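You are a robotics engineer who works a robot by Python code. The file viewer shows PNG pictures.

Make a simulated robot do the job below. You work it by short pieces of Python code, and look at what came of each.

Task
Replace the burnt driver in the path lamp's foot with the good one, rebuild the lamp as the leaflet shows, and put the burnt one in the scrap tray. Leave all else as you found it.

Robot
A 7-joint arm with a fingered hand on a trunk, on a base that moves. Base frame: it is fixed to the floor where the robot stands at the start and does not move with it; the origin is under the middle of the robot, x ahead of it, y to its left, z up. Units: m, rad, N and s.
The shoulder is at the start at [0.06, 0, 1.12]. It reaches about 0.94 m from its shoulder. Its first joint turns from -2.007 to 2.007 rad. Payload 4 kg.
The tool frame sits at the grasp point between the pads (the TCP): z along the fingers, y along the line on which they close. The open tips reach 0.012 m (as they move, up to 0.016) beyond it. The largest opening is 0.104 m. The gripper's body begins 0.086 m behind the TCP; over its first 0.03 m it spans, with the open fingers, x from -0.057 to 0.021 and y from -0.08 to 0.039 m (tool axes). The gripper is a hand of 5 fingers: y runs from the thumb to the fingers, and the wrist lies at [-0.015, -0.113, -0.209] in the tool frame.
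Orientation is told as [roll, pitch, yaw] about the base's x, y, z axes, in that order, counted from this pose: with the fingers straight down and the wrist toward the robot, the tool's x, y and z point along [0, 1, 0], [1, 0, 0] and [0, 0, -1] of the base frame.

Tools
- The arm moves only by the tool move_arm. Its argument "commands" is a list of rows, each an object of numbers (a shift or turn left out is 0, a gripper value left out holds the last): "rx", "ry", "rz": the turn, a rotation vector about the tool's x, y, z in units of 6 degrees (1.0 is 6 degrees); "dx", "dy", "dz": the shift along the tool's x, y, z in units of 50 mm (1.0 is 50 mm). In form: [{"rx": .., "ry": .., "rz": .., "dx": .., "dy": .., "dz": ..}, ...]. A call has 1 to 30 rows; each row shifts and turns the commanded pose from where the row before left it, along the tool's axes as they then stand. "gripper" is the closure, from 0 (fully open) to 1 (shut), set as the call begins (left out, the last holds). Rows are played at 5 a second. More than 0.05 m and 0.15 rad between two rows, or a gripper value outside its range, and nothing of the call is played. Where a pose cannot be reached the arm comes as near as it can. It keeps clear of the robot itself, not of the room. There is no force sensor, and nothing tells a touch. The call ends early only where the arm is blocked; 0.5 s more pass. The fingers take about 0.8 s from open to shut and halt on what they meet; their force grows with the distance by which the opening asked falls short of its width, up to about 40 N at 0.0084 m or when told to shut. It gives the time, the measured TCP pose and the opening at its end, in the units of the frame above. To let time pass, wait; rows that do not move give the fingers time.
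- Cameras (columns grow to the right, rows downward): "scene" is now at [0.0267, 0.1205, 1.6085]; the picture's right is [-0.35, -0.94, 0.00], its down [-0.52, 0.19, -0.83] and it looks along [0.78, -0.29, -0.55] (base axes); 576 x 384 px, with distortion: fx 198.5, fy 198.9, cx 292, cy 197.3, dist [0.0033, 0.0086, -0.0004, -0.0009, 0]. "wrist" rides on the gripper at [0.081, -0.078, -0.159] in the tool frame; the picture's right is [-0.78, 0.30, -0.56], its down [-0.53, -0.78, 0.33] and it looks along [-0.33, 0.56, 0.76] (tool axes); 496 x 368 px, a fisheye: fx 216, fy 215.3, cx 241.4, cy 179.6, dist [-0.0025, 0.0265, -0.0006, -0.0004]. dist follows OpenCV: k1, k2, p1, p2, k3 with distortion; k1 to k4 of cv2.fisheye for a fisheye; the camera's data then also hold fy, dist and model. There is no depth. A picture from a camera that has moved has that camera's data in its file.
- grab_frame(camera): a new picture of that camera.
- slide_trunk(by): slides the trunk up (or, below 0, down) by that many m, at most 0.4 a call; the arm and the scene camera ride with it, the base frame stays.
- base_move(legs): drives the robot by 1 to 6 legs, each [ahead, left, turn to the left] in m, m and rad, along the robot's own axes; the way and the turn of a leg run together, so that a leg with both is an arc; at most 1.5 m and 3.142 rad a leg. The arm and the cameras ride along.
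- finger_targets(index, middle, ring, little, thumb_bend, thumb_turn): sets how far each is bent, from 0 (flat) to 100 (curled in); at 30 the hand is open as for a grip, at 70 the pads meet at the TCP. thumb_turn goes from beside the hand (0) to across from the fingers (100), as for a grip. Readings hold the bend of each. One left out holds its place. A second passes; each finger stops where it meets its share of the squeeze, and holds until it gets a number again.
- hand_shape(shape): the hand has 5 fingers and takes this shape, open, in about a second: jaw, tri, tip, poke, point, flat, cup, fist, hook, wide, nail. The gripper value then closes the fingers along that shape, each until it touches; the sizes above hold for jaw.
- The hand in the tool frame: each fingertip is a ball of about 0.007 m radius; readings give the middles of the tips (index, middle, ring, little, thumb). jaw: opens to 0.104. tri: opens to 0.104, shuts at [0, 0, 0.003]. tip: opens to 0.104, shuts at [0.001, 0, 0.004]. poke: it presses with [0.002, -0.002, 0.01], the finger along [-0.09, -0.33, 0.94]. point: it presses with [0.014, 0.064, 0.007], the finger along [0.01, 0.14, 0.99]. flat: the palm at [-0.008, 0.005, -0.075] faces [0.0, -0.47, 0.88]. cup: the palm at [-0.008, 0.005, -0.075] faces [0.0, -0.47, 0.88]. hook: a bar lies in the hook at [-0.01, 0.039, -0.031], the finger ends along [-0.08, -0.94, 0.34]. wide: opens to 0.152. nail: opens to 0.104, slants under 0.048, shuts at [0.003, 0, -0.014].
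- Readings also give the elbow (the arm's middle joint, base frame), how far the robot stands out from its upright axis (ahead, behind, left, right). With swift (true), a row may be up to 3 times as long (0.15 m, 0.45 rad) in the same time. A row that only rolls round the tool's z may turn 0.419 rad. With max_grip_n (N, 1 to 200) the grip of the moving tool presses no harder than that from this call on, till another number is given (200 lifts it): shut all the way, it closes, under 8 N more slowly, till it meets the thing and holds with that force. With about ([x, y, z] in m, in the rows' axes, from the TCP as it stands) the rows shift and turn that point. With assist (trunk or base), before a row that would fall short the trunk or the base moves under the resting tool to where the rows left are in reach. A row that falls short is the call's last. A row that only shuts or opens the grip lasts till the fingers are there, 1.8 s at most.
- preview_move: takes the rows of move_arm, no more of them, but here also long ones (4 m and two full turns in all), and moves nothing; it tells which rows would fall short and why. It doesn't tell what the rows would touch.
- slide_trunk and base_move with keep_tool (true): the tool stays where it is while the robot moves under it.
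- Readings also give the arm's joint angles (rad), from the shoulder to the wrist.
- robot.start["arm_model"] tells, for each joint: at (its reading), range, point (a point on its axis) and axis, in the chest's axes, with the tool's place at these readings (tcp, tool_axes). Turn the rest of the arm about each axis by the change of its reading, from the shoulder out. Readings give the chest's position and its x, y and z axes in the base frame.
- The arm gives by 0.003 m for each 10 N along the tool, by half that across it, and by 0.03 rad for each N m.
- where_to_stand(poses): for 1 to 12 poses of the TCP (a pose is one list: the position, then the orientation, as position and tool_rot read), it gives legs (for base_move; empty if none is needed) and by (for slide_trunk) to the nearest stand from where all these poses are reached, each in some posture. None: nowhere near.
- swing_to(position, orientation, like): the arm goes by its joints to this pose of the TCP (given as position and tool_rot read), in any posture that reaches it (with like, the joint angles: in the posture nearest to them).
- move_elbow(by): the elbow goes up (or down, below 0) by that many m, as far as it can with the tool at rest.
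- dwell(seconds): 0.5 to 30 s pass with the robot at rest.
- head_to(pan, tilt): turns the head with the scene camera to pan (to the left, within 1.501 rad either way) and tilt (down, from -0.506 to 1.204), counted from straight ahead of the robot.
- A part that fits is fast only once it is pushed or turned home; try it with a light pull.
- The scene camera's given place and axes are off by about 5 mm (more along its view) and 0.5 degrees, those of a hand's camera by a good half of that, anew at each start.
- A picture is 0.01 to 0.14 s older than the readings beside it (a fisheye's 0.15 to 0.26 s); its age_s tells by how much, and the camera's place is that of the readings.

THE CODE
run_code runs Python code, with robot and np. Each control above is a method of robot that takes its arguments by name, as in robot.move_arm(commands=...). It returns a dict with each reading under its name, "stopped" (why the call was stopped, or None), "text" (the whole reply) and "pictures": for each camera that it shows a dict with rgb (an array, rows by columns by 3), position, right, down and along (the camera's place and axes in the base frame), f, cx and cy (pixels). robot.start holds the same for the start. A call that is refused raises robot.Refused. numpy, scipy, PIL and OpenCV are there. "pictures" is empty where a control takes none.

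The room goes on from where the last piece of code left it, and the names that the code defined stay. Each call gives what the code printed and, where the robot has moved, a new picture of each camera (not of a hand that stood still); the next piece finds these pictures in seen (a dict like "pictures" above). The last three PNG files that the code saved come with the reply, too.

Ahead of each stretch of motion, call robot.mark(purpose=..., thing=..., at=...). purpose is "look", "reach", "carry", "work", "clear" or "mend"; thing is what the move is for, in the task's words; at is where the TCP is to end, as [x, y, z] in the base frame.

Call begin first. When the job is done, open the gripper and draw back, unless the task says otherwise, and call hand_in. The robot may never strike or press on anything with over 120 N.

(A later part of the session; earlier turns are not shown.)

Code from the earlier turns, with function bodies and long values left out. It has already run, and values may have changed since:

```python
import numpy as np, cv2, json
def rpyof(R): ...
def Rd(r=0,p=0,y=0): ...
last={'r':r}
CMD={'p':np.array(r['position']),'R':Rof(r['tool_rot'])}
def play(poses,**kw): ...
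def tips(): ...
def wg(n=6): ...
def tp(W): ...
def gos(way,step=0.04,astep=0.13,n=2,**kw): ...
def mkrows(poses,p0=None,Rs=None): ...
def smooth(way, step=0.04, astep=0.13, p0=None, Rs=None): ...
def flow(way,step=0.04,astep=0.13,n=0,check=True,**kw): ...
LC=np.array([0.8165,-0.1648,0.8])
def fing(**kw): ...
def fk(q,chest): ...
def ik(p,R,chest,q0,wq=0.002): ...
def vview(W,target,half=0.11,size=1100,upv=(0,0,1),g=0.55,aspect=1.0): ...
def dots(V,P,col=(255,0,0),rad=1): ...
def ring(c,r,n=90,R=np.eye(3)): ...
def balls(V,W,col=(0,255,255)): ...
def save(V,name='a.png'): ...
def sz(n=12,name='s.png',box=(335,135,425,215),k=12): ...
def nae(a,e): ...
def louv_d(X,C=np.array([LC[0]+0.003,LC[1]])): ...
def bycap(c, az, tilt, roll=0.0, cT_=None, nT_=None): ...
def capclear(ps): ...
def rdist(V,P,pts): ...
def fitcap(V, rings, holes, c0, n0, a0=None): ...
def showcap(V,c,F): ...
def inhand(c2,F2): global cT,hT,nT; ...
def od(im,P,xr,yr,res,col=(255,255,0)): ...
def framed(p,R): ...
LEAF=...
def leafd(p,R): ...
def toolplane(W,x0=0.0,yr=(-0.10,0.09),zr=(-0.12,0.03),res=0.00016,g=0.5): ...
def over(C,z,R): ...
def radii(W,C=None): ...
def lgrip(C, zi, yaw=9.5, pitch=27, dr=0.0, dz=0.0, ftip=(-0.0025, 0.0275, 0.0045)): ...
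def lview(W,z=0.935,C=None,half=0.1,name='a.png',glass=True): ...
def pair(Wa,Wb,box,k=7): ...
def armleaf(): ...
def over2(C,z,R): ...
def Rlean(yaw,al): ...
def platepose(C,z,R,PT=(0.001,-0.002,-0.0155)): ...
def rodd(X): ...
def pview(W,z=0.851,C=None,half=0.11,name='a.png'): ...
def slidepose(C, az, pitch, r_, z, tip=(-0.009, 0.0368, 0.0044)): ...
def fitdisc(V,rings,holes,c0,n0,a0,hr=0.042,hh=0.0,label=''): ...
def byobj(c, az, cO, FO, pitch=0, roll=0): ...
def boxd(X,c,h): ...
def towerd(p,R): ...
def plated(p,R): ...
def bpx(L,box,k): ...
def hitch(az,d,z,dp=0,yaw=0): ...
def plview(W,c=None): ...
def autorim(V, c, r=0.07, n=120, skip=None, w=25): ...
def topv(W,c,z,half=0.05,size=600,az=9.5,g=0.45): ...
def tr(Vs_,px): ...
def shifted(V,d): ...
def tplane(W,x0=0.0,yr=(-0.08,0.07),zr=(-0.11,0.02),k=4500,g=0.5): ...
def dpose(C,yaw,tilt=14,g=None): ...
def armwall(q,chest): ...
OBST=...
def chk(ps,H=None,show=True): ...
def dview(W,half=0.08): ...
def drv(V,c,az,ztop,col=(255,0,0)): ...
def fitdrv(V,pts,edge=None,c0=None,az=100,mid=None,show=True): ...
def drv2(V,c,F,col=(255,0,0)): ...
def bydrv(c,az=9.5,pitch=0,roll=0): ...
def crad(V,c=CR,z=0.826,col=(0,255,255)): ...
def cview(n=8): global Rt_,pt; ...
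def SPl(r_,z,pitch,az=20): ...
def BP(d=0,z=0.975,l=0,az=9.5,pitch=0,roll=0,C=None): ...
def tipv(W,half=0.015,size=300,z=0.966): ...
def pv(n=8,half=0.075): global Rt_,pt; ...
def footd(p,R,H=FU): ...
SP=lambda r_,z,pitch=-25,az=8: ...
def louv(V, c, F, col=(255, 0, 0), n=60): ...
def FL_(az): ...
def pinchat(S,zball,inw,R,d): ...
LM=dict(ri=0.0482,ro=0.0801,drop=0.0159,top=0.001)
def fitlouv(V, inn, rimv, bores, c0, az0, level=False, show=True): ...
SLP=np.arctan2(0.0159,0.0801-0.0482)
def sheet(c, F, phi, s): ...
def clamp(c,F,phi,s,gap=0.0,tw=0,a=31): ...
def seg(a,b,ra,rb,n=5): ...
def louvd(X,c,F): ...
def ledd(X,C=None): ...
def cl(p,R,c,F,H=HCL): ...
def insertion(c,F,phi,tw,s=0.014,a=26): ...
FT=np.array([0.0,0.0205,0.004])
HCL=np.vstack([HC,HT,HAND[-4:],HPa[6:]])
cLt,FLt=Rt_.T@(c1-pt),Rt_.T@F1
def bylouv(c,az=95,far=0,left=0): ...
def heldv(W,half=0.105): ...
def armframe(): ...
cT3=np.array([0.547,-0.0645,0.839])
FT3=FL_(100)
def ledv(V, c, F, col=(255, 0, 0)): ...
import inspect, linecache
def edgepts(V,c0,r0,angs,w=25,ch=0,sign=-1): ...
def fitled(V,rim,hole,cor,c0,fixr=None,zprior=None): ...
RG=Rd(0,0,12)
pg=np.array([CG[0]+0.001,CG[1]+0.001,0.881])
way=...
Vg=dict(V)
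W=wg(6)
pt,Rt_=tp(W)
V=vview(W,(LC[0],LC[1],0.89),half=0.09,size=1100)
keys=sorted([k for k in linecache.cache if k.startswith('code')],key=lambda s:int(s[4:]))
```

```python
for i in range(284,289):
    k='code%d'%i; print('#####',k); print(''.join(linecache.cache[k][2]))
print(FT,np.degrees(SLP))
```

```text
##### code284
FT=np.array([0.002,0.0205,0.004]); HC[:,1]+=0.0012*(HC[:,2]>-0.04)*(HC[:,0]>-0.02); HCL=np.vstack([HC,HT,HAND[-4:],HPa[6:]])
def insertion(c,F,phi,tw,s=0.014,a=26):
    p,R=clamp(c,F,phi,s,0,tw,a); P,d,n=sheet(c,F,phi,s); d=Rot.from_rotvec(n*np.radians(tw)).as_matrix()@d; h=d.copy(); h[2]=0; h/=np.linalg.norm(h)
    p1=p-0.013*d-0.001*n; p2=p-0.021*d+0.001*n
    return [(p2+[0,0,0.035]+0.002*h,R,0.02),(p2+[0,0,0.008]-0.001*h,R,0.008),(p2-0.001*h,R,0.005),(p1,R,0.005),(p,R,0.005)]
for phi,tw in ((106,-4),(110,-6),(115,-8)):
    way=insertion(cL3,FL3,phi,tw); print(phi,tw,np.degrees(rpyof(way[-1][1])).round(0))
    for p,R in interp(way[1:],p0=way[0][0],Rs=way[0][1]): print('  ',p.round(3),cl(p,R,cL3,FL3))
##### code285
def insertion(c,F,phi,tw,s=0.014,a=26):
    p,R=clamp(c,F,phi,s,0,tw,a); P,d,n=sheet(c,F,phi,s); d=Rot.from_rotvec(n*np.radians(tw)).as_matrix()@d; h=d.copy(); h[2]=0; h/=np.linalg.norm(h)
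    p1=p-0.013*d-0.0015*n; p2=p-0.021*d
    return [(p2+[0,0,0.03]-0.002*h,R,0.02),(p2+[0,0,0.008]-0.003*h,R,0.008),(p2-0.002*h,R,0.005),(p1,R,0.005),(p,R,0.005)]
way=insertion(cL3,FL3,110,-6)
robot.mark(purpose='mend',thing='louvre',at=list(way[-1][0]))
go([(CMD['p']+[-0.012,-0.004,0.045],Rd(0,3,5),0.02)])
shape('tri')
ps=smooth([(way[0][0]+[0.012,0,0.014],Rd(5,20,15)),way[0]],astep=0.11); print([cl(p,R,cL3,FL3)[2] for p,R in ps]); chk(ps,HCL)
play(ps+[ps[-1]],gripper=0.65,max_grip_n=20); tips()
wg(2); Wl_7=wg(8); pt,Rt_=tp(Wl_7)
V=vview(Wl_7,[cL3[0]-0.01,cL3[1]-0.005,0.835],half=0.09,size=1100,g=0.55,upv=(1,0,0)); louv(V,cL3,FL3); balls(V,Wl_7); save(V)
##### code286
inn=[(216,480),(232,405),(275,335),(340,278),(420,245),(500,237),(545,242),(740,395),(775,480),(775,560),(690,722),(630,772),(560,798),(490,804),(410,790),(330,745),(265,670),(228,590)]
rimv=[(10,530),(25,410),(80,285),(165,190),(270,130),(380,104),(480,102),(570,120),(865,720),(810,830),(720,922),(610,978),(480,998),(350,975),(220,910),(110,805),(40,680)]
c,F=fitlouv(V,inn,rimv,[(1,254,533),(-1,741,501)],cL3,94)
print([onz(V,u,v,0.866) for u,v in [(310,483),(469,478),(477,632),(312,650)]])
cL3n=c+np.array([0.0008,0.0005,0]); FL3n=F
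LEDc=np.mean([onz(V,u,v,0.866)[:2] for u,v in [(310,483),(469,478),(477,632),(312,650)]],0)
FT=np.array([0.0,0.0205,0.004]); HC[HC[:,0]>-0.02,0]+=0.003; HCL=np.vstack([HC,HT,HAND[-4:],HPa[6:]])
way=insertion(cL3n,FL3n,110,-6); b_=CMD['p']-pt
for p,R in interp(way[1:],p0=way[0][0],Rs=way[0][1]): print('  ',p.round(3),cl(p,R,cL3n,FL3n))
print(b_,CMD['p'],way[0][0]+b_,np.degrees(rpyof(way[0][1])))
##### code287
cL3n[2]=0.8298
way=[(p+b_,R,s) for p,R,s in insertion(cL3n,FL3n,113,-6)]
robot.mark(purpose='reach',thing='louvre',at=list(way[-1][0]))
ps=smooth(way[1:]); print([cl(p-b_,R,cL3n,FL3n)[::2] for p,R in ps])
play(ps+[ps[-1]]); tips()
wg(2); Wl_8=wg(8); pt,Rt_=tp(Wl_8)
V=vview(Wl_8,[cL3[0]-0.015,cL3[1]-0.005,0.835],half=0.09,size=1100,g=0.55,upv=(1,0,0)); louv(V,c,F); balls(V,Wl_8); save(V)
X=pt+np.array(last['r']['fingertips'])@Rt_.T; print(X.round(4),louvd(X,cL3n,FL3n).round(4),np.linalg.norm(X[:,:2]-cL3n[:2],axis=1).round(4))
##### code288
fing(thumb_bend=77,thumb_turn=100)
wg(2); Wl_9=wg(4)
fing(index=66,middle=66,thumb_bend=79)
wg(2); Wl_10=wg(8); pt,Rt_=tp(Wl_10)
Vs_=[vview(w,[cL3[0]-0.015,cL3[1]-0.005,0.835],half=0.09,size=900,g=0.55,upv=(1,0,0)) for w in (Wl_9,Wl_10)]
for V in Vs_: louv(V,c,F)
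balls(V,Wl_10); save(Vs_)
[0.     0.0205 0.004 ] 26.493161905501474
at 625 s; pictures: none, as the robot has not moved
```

```python
def glassd(X,C=(0.8165,-0.1638)):
    r_=np.linalg.norm(X[:,:2]-np.array(C),axis=1); return np.hypot(np.maximum(r_-0.029,0),np.maximum(X[:,2]-0.946,0))
OBST['glass']=glassd; OBST.pop('tower',None)
wayI=insertion(cT3,FT3,113,-6); print(wayI[0][0],np.degrees(rpyof(wayI[0][1])))
p0=CMD['p']
way=[((0.815,-0.1638,0.965),RG,0.02),((0.79,-0.155,1.0),Rd(1,3,13)),((0.66,-0.105,0.985),Rd(5,20,22)),(wayI[0][0]+[0.02,0,0.035],wayI[0][1]),wayI[0]]
ps=smooth(way,astep=0.11); chk(ps,HCL); print(min(leafd(p,R) for p,R in ps),min(framed(p,R) for p,R in ps))
print(robot.preview_move(commands=mkrows(ps))['text'])
r=last['r']; q=np.array(r['joint angles']); ch=r['chest position']
for p,R in ps:
    q,e=ik(p,R,ch,q); print(p.round(3),q.round(2),armwall(q,ch),fk(q,ch)[2][3].round(3))
# clearance to the glass when a held louvre is on the rods
for z in (0.975,0.965,0.96,0.955,0.95):
    p,R=bylouv([0.8165,-0.1638,z],99.5); X=p+HCL[:,:3]@R.T; print(z,(glassd(X)-HCL[:,3]).min().round(4),chk([(p,R)],HCL,False))
```

```text
[ 0.50621859 -0.09320729  0.87968428] [ 3.37330577 37.58425163 29.68513698]
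12 {'plate': (0.091, 0), 'rods': (0.022, 0), 'foot': (0.098, 0), 'back': (0.074, 0), 'right': (0.103, 0), 'leaf': (0.019, 11), 'glass': (-0.005, 0)}
0.019 0.287
every row is in reach
fingertips at the last pose, as now bent (base frame): [[0.524, -0.074, 0.857], [0.532, -0.09, 0.857], [0.552, -0.102, 0.934], [0.559, -0.112, 0.938], [0.482, -0.109, 0.899]]
[ 0.816 -0.164  0.952] [ 0.51  0.95  0.48  1.19 -0.14  0.48 -0.44] (np.float64(0.156), np.float64(0.293)) [ 0.397 -0.198  1.323]
[ 0.808 -0.162  0.982] [ 0.52  0.9   0.48  1.19 -0.13  0.56 -0.43] (np.float64(0.157), np.float64(0.303)) [ 0.387 -0.194  1.338]
[ 0.78  -0.151  1.   ] [ 0.53  0.83  0.49  1.25 -0.13  0.63 -0.42] (np.float64(0.169), np.float64(0.307)) [ 0.371 -0.188  1.357]
[ 0.745 -0.135  0.997] [ 0.52  0.77  0.49  1.33 -0.13  0.69 -0.41] (np.float64(0.186), np.float64(0.298)) [ 0.36  -0.181  1.37 ]
[ 0.705 -0.118  0.992] [ 0.52  0.72  0.5   1.42 -0.13  0.74 -0.41] (np.float64(0.207), np.float64(0.284)) [ 0.348 -0.174  1.383]
[ 0.666 -0.106  0.986] [ 0.53  0.68  0.5   1.5  -0.13  0.79 -0.41] (np.float64(0.223), np.float64(0.268)) [ 0.338 -0.169  1.392]
[ 0.627 -0.101  0.975] [ 0.52  0.64  0.49  1.6  -0.16  0.8  -0.41] (np.float64(0.24), np.float64(0.247)) [ 0.329 -0.161  1.402]
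[ 0.586 -0.097  0.956] [ 0.5   0.61  0.47  1.71 -0.19  0.79 -0.39] (np.float64(0.26), np.float64(0.218)) [ 0.323 -0.154  1.408]
[ 0.549 -0.094  0.934] [ 0.47  0.6   0.45  1.8  -0.24  0.78 -0.37] (np.float64(0.277), np.float64(0.19)) [ 0.325 -0.148  1.409]
[ 0.526 -0.093  0.914] [ 0.42  0.63  0.41  1.83 -0.29  0.78 -0.34] (np.float64(0.29), np.float64(0.168)) [ 0.336 -0.142  1.403]
[ 0.513 -0.093  0.897] [ 0.42  0.64  0.4   1.88 -0.31  0.72 -0.33] (np.float64(0.294), np.float64(0.158)) [ 0.34  -0.143  1.4  ]
[ 0.506 -0.093  0.88 ] [ 0.41  0.67  0.38  1.91 -0.33  0.66 -0.32] (np.float64(0.295), np.float64(0.151)) [ 0.348 -0.144  1.394]
0.975 0.0151 {'plate': (0.101, 0), 'rods': (0.02, 0), 'foot': (0.108, 0), 'back': (0.102, 0), 'right': (0.066, 0), 'leaf': (0.262, 0), 'glass': (0.015, 0)}
0.965 0.0066 {'plate': (0.091, 0), 'rods': (0.016, 0), 'foot': (0.098, 0), 'back': (0.102, 0), 'right': (0.066, 0), 'leaf': (0.26, 0), 'glass': (0.007, 0)}
0.96 0.0027 {'plate': (0.086, 0), 'rods': (0.015, 0), 'foot': (0.093, 0), 'back': (0.102, 0), 'right': (0.066, 0), 'leaf': (0.259, 0), 'glass': (0.003, 0)}
0.955 -0.0011 {'plate': (0.081, 0), 'rods': (0.014, 0), 'foot': (0.088, 0), 'back': (0.102, 0), 'right': (0.066, 0), 'leaf': (0.258, 0), 'glass': (-0.001, 0)}
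0.95 -0.0051 {'plate': (0.076, 0), 'rods': (0.011, 0), 'foot': (0.083, 0), 'back': (0.102, 0), 'right': (0.066, 0), 'leaf': (0.257, 0), 'glass': (-0.005, 0)}
at 625 s; pictures: scene, wrist
```

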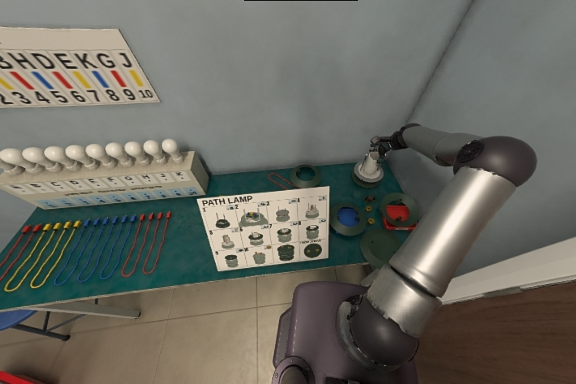

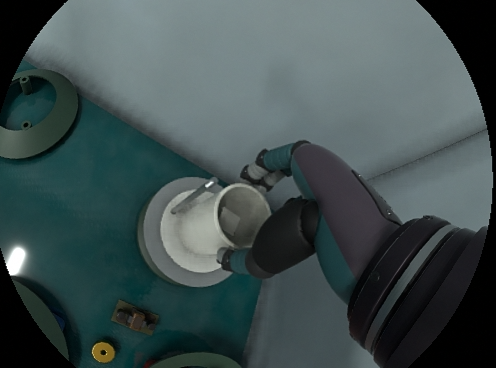

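```python
print(LEAF.min(0),LEAF.max(0))
for phi in (113,118,123):
    w=insertion(cT3,FT3,phi,-6); print(phi,np.degrees(rpyof(w[0][1])).round(0),[leafd(p,R) for p,R,s in w],[framed(p,R) for p,R,s in w],[cl(p,R,cT3,FT3)[0] for p,R,s in w])
p,R=bylouv([0.5485,-0.0632,0.8345],100); print(leafd(p,R),np.degrees(rpyof(R)))
```

```text
[0.265 0.005 0.8  ] [0.518 0.45  1.08 ]
113 [ 3. 38. 30.] [np.float64(0.019), np.float64(0.016), np.float64(0.017), np.float64(0.018), np.float64(0.022)] [np.float64(0.287), np.float64(0.288), np.float64(0.287), np.float64(0.279), np.float64(0.268)] [np.float64(0.0181), np.float64(0.004), np.float64(0.0047), np.float64(0.0033), np.float64(0.0012)]
118 [ 3. 38. 35.] [np.float64(0.023), np.float64(0.019), np.float64(0.019), np.float64(0.022), np.float64(0.028)] [np.float64(0.289), np.float64(0.29), np.float64(0.289), np.float64(0.281), np.float64(0.269)] [np.float64(0.0181), np.float64(0.004), np.float64(0.0047), np.float64(0.0033), np.float64(0.0012)]
123 [ 3. 38. 40.] [np.float64(0.027), np.float64(0.023), np.float64(0.023), np.float64(0.027), np.float64(0.033)] [np.float64(0.291), np.float64(0.292), np.float64(0.291), np.float64(0.283), np.float64(0.271)] [np.float64(0.0181), np.float64(0.004), np.float64(0.0047), np.float64(0.0033), np.float64(0.0012)]
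0.037 [ 5.89455956 30.75575194 30.75257951]
at 625 s; pictures: none, as the robot has not moved
```

```python
wayI=insertion(cT3,FT3,116,-6)
robot.mark(purpose='clear',thing='the glass tube',at=[0.815,-0.1638,0.975])
p0=CMD['p'].copy()
play([(p0,RG),(p0,RG),(p0+[0,0,0.012],RG),(p0+[-0.001,0,0.04],RG)],gripper=0.3)
robot.mark(purpose='reach',thing='louvre',at=list(wayI[-1][0]))
way=[((0.79,-0.155,1.003),Rd(1,3,13)),((0.66,-0.105,0.985),Rd(4,20,23)),(wayI[0][0]+[0.025,0,0.035],wayI[0][1]),wayI[0]]
ps=smooth(way,astep=0.11); chk(ps,HCL)
play(ps+[ps[-1]],gripper=0.65,max_grip_n=20); tips()
wg(2); W=wg(8); pt,Rt_=tp(W); print(armleaf(),armframe())
V=vview(W,cT3+[-0.01,-0.005,0.0],half=0.09,size=1100,g=0.55,upv=(1,0,0)); V0=dict(V); V0['rgb']=V['rgb'].copy(); louv(V,cT3,FT3); balls(V,W); save(V)
```

```text
t 626.8 pos [0.8141, -0.164, 0.9763] rpy [ 0.1  0.2 11.8] open 0.0744 stopped None
   q [0.511, 0.909, 0.476, 1.189, -0.133, 0.522, -0.424] elbow [0.3886, -0.1955, 1.3338] bend [41.0, 42.0, 95.0, 96.0, 41.0, 99.0]
   err mm [-0.9 -0.2  1.8] deg [ 0.01  0.24 -0.2 ]
11 {'plate': (0.131, 2), 'rods': (0.028, 0), 'foot': (0.139, 2), 'back': (0.094, 0), 'right': (0.114, 0), 'leaf': (0.021, 10), 'glass': (0.042, 1)}
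t 629.6 pos [0.5077, -0.0968, 0.8805] rpy [ 3.2 37.5 32.7] open 0.0361 stopped None
   q [0.415, 0.668, 0.394, 1.901, -0.34, 0.674, -0.358] elbow [0.3451, -0.1472, 1.3954] bend [56.0, 56.0, 95.0, 96.0, 56.0, 100.0]
   err mm [-0.1 -1.5  0.8] deg [-0.09 -0.19  0.17]
tips [[0.0088, 0.0248, 0.0042], [-0.0093, 0.0246, 0.0043], [-0.0253, -0.0075, -0.0554], [-0.0359, -0.0083, -0.0619], [-0.0002, -0.0268, 0.003]] open 0.0361
true [ 0.5067 -0.0966  0.8797] [ 3.23 37.57 32.6 ] minus cmd [-1.1 -1.3  0. ]
0.153 (np.float64(0.208), np.float64(0.294))
at 630 s; pictures: scene, wrist, a.png
```

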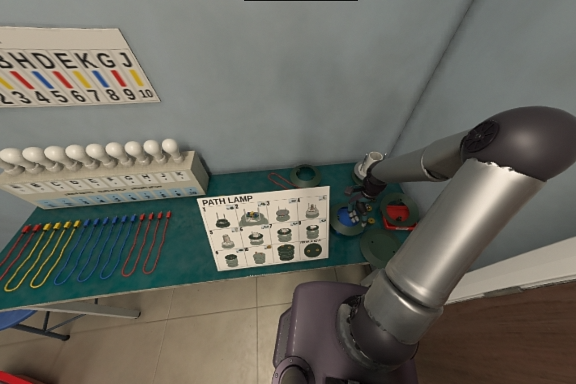

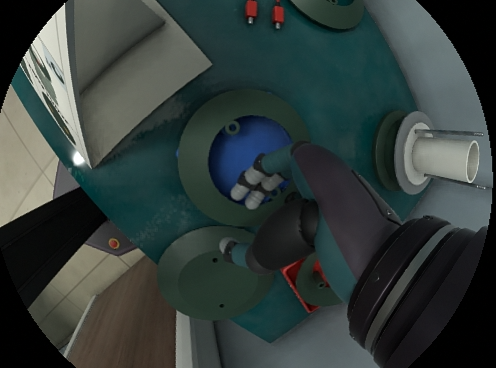

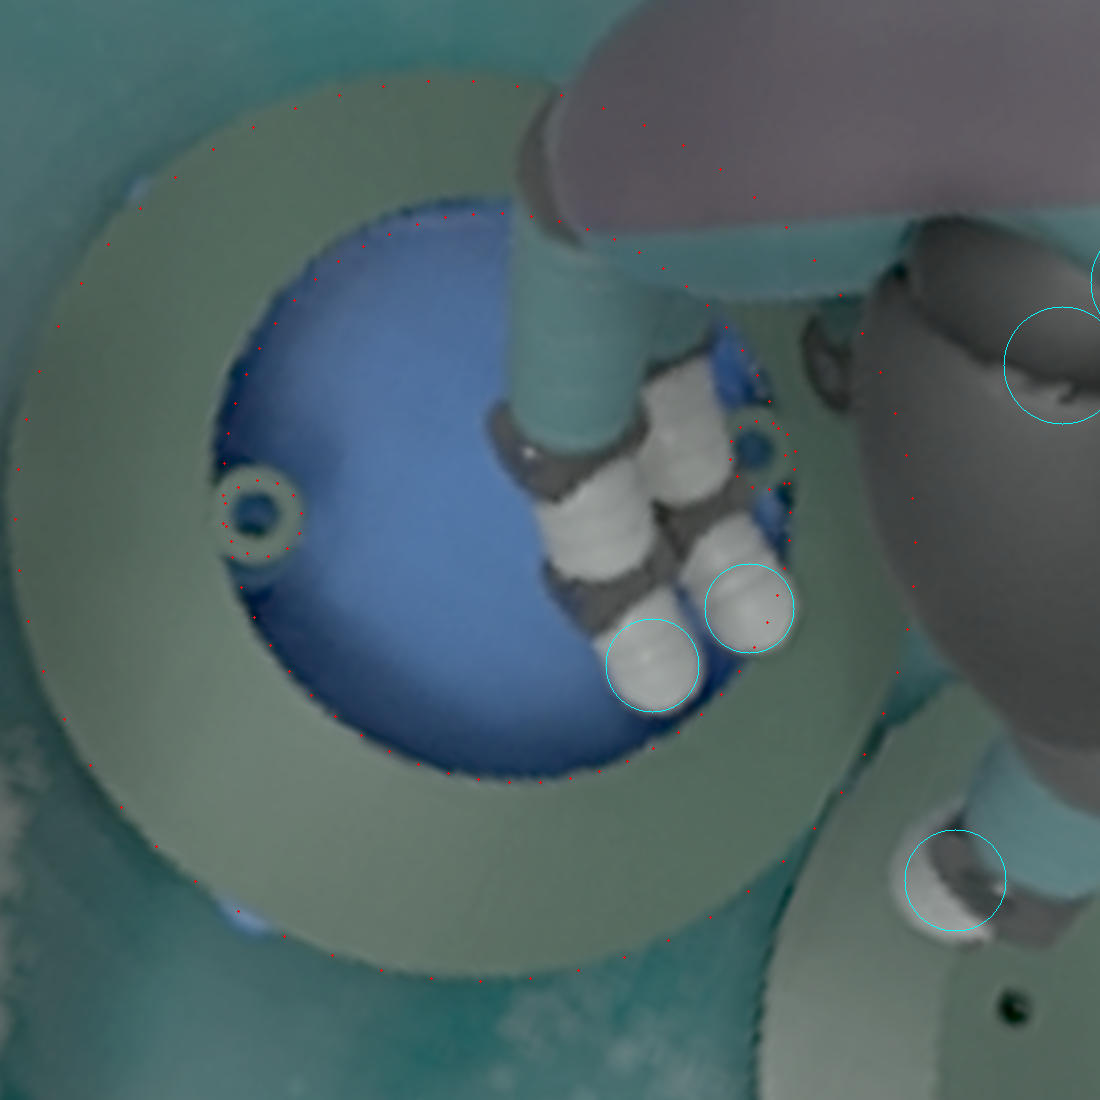

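```python
inn=[(214,470),(226,385),(270,300),(335,238),(410,205),(480,198),(775,400),(797,500),(790,555),(700,715),(620,762),(520,780),(420,765),(330,715),(255,625)]
rimv=[(8,520),(20,400),(65,285),(185,155),(290,95),(420,68),(520,78),(905,660),(835,800),(745,890),(620,955),(480,977),(350,960),(180,868),(90,765),(28,640)]
c,F=fitlouv(V0,inn,rimv,[(1,256,514),(-1,755,451)],cT3,100)
cA,FA=fitlouv(V0,inn,rimv,[(1,256,514),(-1,755,451)],cT3,100,level=True)
b_=CMD['p']-pt
way=[(p+b_,R,s) for p,R,s in insertion(cA,FA,116,-6)]
ps=smooth(way[1:]); print([cl(p-b_,R,cA,FA)[0] for p,R in ps],[leafd(p,R) for p,R in ps]); print(way[0][0]-CMD['p'])
# blue tray floor / walls
X=way[-1][0]-b_+HCL[:,:3]@way[-1][1].T; print('lowest',(X[:,2]-HCL[:,3]).min())
```

```text
louvre c [ 0.5478 -0.0636  0.8406] az 100.1 left-down 0.3 far-down -0.2 rms 2.5 sleeves [ 0.5405 -0.0222  0.8403] [ 0.5552 -0.1049  0.8408]
louvre c [ 0.5479 -0.0636  0.8406] az 100.1 left-down 0.0 far-down 0.0 rms 2.5 sleeves [ 0.5405 -0.0223  0.8406] [ 0.5552 -0.1049  0.8406]
[np.float64(0.0089), np.float64(0.005), np.float64(0.0038), np.float64(0.0044), np.float64(0.0045), np.float64(0.0036), np.float64(0.0031), np.float64(0.0023), np.float64(0.0012)] [np.float64(0.018), np.float64(0.017), np.float64(0.016), np.float64(0.017), np.float64(0.017), np.float64(0.018), np.float64(0.02), np.float64(0.022), np.float64(0.024)]
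[0.00198674 0.00208005 0.00153631]
lowest 0.8163510376091518
at 630 s; pictures: none, as the robot has not moved
```

```python
cA[2]=0.8402
way=[(p+b_,R,s) for p,R,s in insertion(cA,FA,116,-6)]
ps=smooth(way[1:]); play(ps+[ps[-1]]); tips()
wg(2); W1=wg(4); pt,Rt_=tp(W1)
X=pt+np.array(last['r']['fingertips'])@Rt_.T; print(louvd(X,cA,FA).round(4),np.linalg.norm(X[:,:2]-cA[:2],axis=1).round(4))
V=vview(W1,cA+[-0.015,-0.005,0.0],half=0.09,size=900,g=0.55,upv=(1,0,0)); louv(V,cA,FA); balls(V,W1); save(V)
```

```text
t 631.7 pos [0.4928, -0.1049, 0.8431] rpy [ 3.2 37.5 32.7] open 0.0361 stopped None
   q [0.408, 0.735, 0.344, 1.944, -0.38, 0.559, -0.347] elbow [0.3601, -0.153, 1.3788] bend [56.0, 56.0, 95.0, 96.0, 56.0, 100.0]
   err mm [ 1.2 -1.5  1.6] deg [-0.09 -0.19  0.05]
tips [[0.0088, 0.0248, 0.0042], [-0.0093, 0.0246, 0.0043], [-0.0253, -0.0075, -0.0554], [-0.0359, -0.0083, -0.0619], [-0.0002, -0.0268, 0.003]] open 0.0361
true [ 0.4912 -0.1048  0.8428] [ 3.23 37.49 32.64] minus cmd [-0.4 -1.4  1.3]
[0.0099 0.0096 0.0502 0.0561 0.0347] [0.0528 0.055  0.054  0.0592 0.0932]
at 632 s; pictures: scene, wrist, a.png
```

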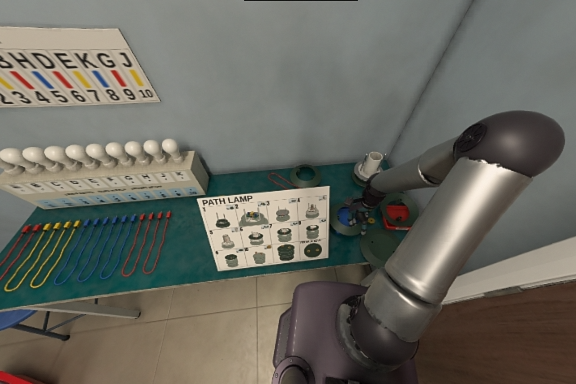

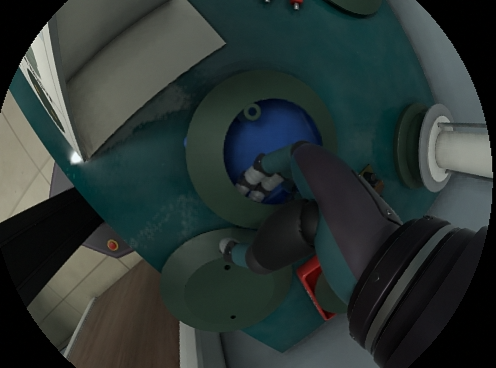

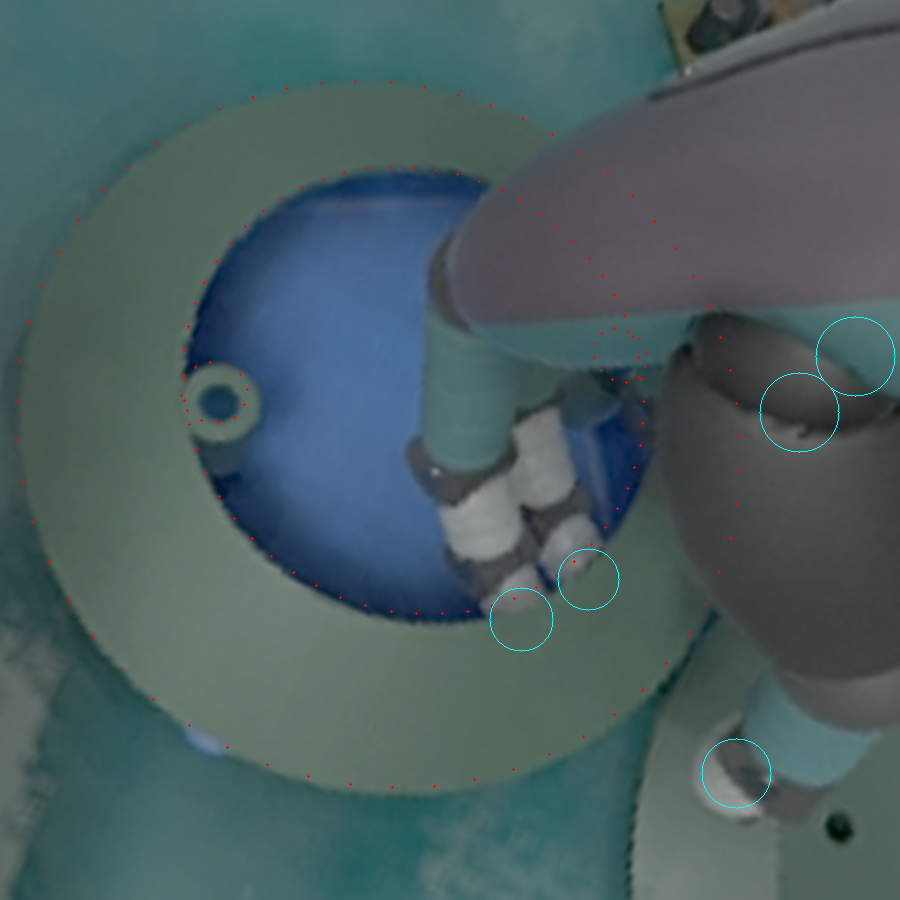

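```python
fing(thumb_bend=77,thumb_turn=100)
fing(index=66,middle=66,thumb_bend=79)
robot.mark(purpose='carry',thing='louvre',at=list(bylouv([0.8165,-0.1638,0.965],99.5)[0]))
gos([(CMD['p']+[0.003,0,0.02],None,0.005),(CMD['p']+[0.012,-0.002,0.05],None,0.012)],n=1); tips()
wg(2); W=wg(8); pt,Rt_=tp(W)
cH=cA+[0.012,-0.002,0.043]
V=vview(W,cH+[-0.012,-0.005,-0.005],half=0.1,size=1100,g=0.55,upv=(1,0,0)); V0=dict(V); V0['rgb']=V['rgb'].copy(); louv(V,cH,FA); balls(V,W); save(V)
```

```text
bend [56.0, 56.0, 95.0, 96.0, 77.0, 100.0] open 0.0072 
  tips [[0.0088, 0.0248, 0.0042], [-0.0093, 0.0246, 0.0043], [-0.0253, -0.0075, -0.0554], [-0.0359, -0.0083, -0.0619], [0.0039, 0.0051, -0.0024]] 
  span [0.0213 0.0245 0.0618 0.0728]
bend [58.0, 59.0, 95.0, 96.0, 77.0, 100.0] open 0.0 
  tips [[0.0067, 0.0202, 0.0054], [-0.0106, 0.0194, 0.0059], [-0.0253, -0.0075, -0.0554], [-0.0359, -0.0083, -0.0619], [0.0028, 0.0087, -0.0027]] 
  span [0.0146 0.0192 0.0619 0.0727]
t 636.1 pos [0.5044, -0.1069, 0.8913] rpy [ 3.3 37.6 32.7] open 0.0011 stopped None
   q [0.447, 0.634, 0.401, 1.908, -0.321, 0.7, -0.396] elbow [0.332, -0.1513, 1.3992] bend [58.0, 62.0, 95.0, 96.0, 78.0, 100.0]
   err mm [ 0.8 -1.5 -0.2] deg [-0.07 -0.04 -0.02]
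tips [[0.0067, 0.0202, 0.0054], [-0.0121, 0.0165, 0.0051], [-0.0253, -0.0075, -0.0554], [-0.0359, -0.0083, -0.0619], [0.003, 0.0066, -0.0028]] open 0.0011
true [ 0.5036 -0.1075  0.8915] [ 3.03 37.59 32.52] minus cmd [-0.  -2.1  0. ]
at 636 s; pictures: scene, wrist, a.png
```

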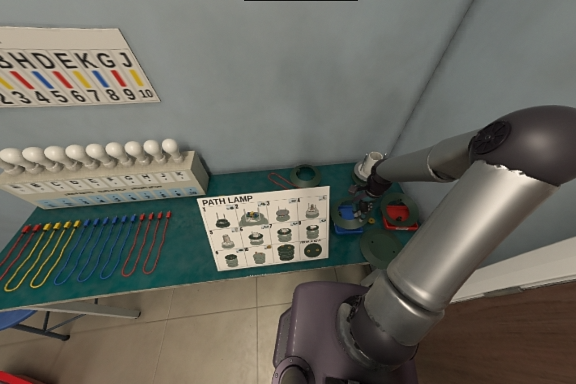

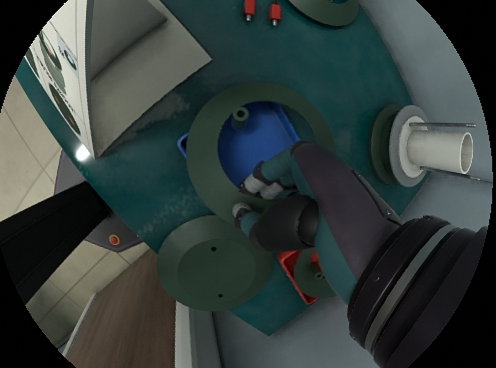

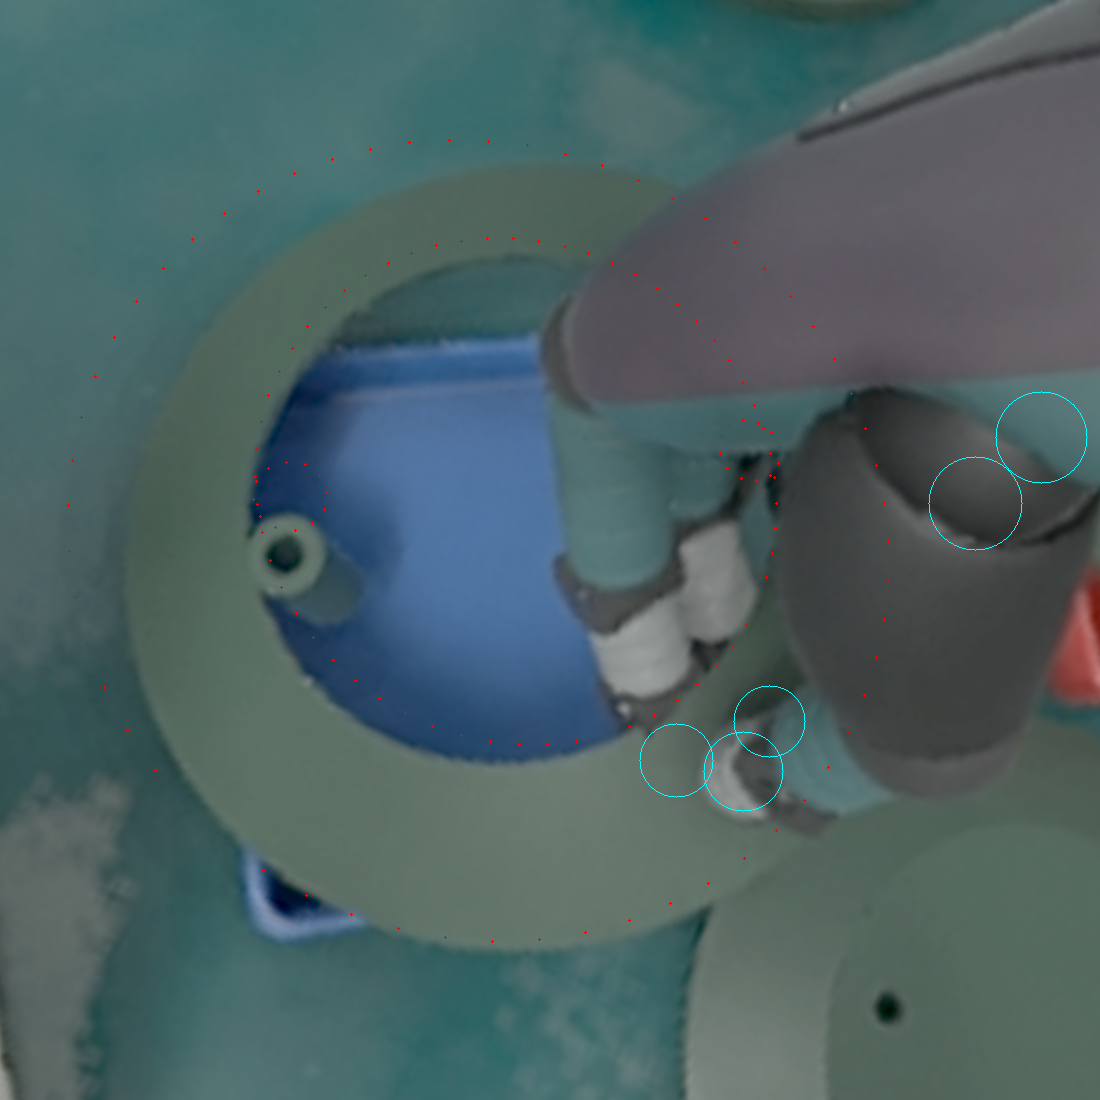

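```python
inn=[(250,500),(268,435),(305,370),(360,308),(430,268),(510,254),(575,264),(630,735),(570,757),(490,763),(410,748),(340,710),(285,645),(740,640)]
rimv=[(128,570),(145,460),(200,345),(290,245),(400,185),(530,162),(640,175),(700,905),(620,935),(510,950),(400,935),(290,885),(200,795),(145,690)]
c1,F1=fitlouv(V0,inn,rimv,[(1,286,553)],cH,100)
print('lowest rim',ring(c1-0.0179*F1[:,2],0.08,60,F1)[:,2].min(),'sleeve bottoms',[(c1+s*0.042*F1[:,0]-0.027*F1[:,2]).round(4) for s in (1,-1)])
X=pt+np.array(last['r']['fingertips'])@Rt_.T; v=(X-c1)@F1; print(np.hypot(v[:,0],v[:,1]).round(4),np.degrees(np.arctan2(v[:,1],v[:,0])).round(1),v[:,2].round(4),louvd(X,c1,F1).round(4))
U=dict(V0); U['rgb']=V0['rgb'].copy(); louv(U,c1,F1); save(U)
cLt_old,FLt_old=cLt,FLt
cLt,FLt=Rt_.T@(c1-pt),Rt_.T@F1
p,R=bylouv([0.8165,-0.1638,0.965],99.5); print(np.degrees(rpyof(R)),chk([(p,R)],HCL,False))
S=sz(8,'s.png',(320,170,390,240),12)
```

```text
louvre c [ 0.5576 -0.0628  0.8778] az 104.3 left-down 18.0 far-down 4.0 rms 2.6 sleeves [ 0.5477 -0.0241  0.8648] [ 0.5675 -0.1015  0.8908]
lowest rim 0.8355469310437306 sleeve bottoms [array([ 0.548 , -0.0326,  0.8392]), array([ 0.5678, -0.11  ,  0.8652])]
[0.0555 0.0614 0.0723 0.0797 0.064 ] [108.4 126.  153.7 161.  115.5] [-0.0121 -0.0161  0.041   0.0435 -0.0003] [0.0057 0.0067 0.0474 0.0529 0.0067]
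[20.6718484  26.72155166 37.79124359] {'plate': (0.09, 0), 'rods': (0.009, 0), 'foot': (0.097, 0), 'back': (0.101, 0), 'right': (0.006, 0), 'leaf': (0.304, 0), 'glass': (0.008, 0)}
at 636 s; pictures: a.png, s.png
```

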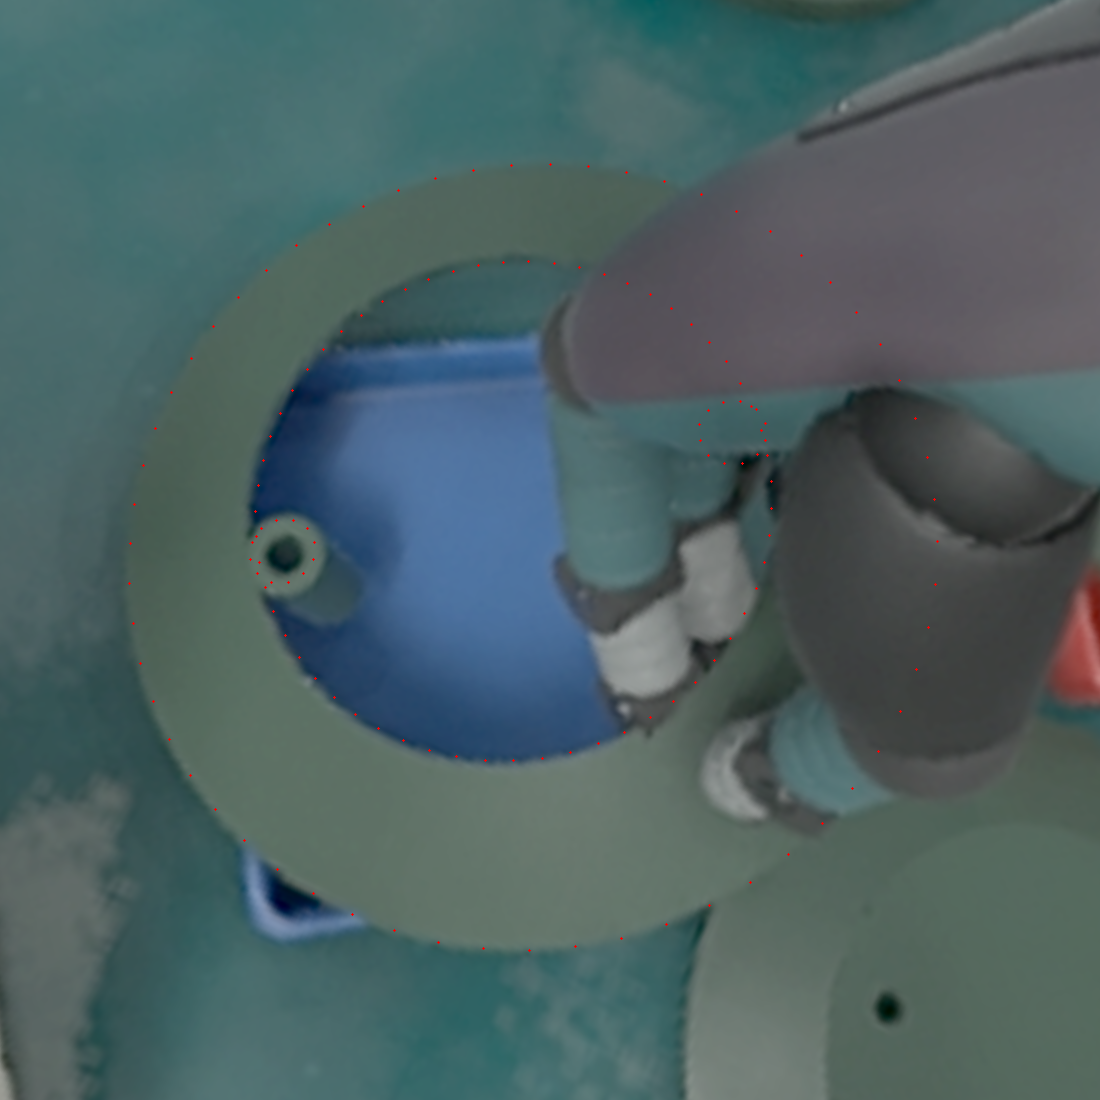

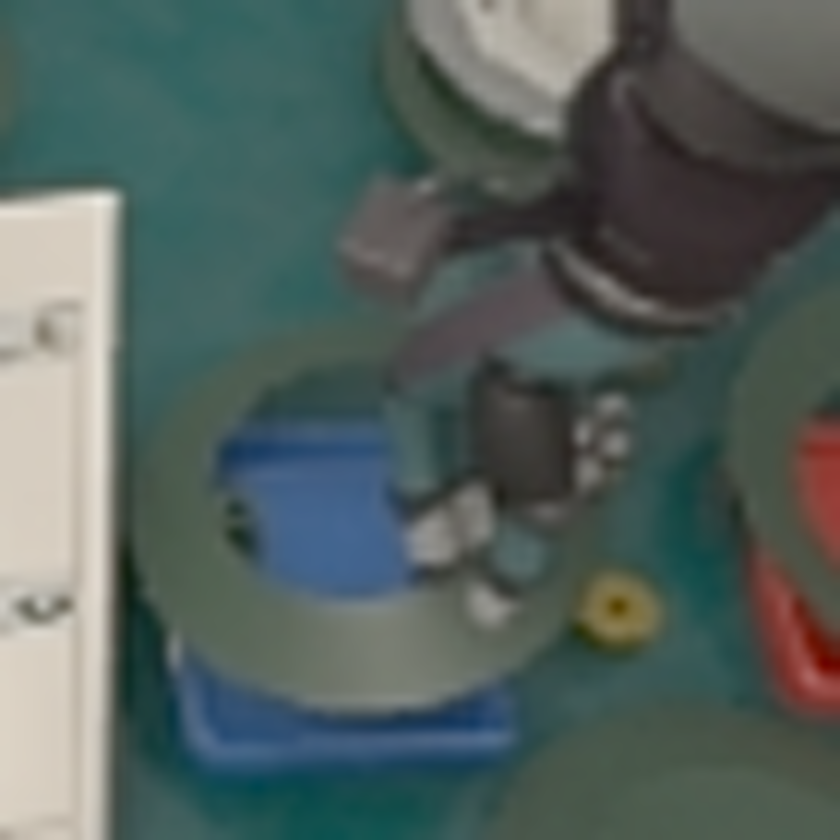

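```python
robot.mark(purpose='mend',thing='louvre',at=list(CMD['p']))
fing(middle=59)
wg(2); W=wg(8); pt,Rt_=tp(W)
V=vview(W,cH+[-0.012,-0.005,-0.005],half=0.1,size=1100,g=0.55,upv=(1,0,0)); V0=dict(V); V0['rgb']=V['rgb'].copy(); louv(V,c1,F1); balls(V,W); save(V)
```

```text
bend [57.0, 58.0, 95.0, 96.0, 77.0, 100.0] open 0.001 
  tips [[0.0061, 0.0213, 0.0052], [-0.0127, 0.0225, 0.0052], [-0.0253, -0.0075, -0.0554], [-0.0359, -0.0083, -0.0619], [0.0038, 0.0088, -0.0027]] 
  span [0.015  0.0229 0.0624 0.0733]
true [ 0.5035 -0.1075  0.8919] [ 3.01 37.58 32.49] minus cmd [-0.1 -2.1  0.3]
at 637 s; pictures: scene, wrist, a.png
```

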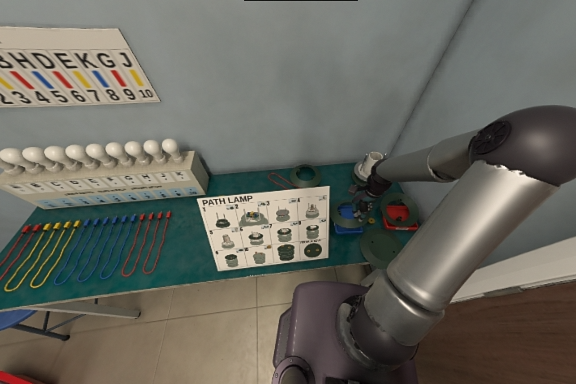

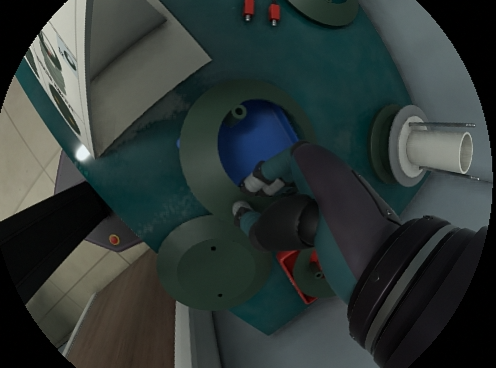

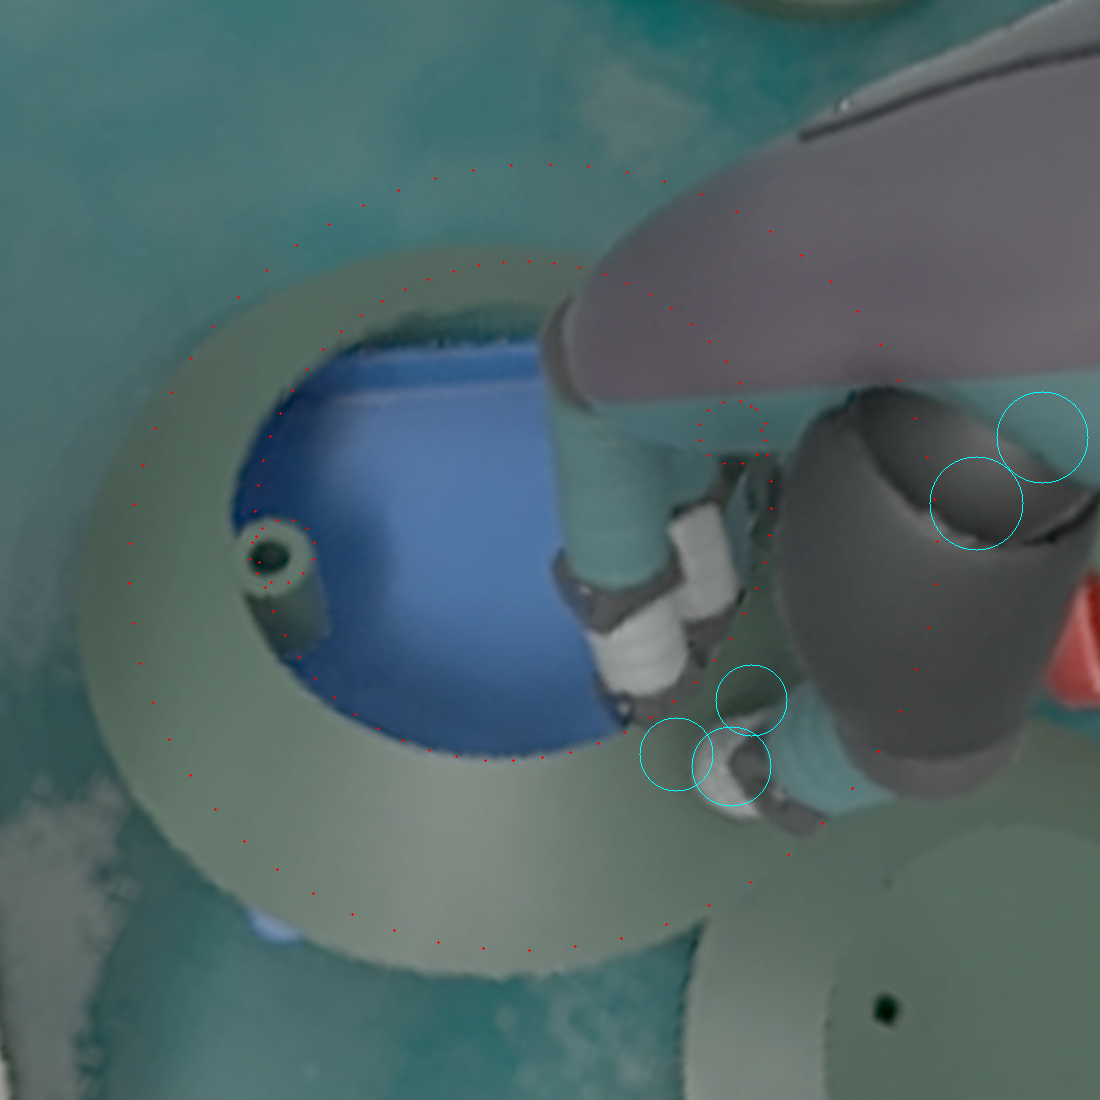

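```python
inn=[(232,505),(250,440),(295,385),(360,338),(430,312),(510,303),(550,305),(625,735),(570,752),(490,758),(410,748),(340,715),(285,665),(745,600),(715,665)]
rimv=[(78,600),(95,490),(160,385),(250,305),(360,258),(480,244),(580,255),(700,918),(620,955),(500,977),(400,968),(290,930),(180,850),(105,730)]
c1,F1=fitlouv(V0,inn,rimv,[(1,270,558)],cH,100)
print('lowest rim',ring(c1-0.0179*F1[:,2],0.08,60,F1)[:,2].min(),'sleeve bottoms',[(c1+s*0.042*F1[:,0]-0.027*F1[:,2]).round(4) for s in (1,-1)])
X=pt+np.array(last['r']['fingertips'])@Rt_.T; v=(X-c1)@F1; print(np.hypot(v[:,0],v[:,1]).round(4),np.degrees(np.arctan2(v[:,1],v[:,0])).round(1),v[:,2].round(4),louvd(X,c1,F1).round(4))
U=dict(V0); U['rgb']=V0['rgb'].copy(); louv(U,c1,F1); save(U)
cLt,FLt=Rt_.T@(c1-pt),Rt_.T@F1
p,R=bylouv([0.8165,-0.1638,0.965],99.5); print(np.degrees(rpyof(R)),chk([(p,R)],HCL,False))
S=sz(8,'s.png',(320,170,390,240),12)
```

```text
louvre c [ 0.5567 -0.0617  0.8733] az 105.8 left-down 5.1 far-down 14.5 rms 2.4 sleeves [ 0.5453 -0.0214  0.8695] [ 0.568 -0.102  0.877]
lowest rim 0.8348712801591983 sleeve bottoms [array([ 0.5394, -0.0255,  0.8435]), array([ 0.5622, -0.106 ,  0.851 ])]
[0.0541 0.0578 0.0701 0.0756 0.063 ] [111.3 130.2 141.1 148.7 113.3] [-0.013  -0.0146  0.052   0.0577 -0.0011] [0.0071 0.0069 0.0564 0.0638 0.0055]
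[ 3.66561822 22.27221194 27.2041728 ] {'plate': (0.094, 0), 'rods': (0.015, 0), 'foot': (0.1, 0), 'back': (0.114, 0), 'right': (0.061, 0), 'leaf': (0.248, 0), 'glass': (0.011, 0)}
at 637 s; pictures: a.png, s.png
```

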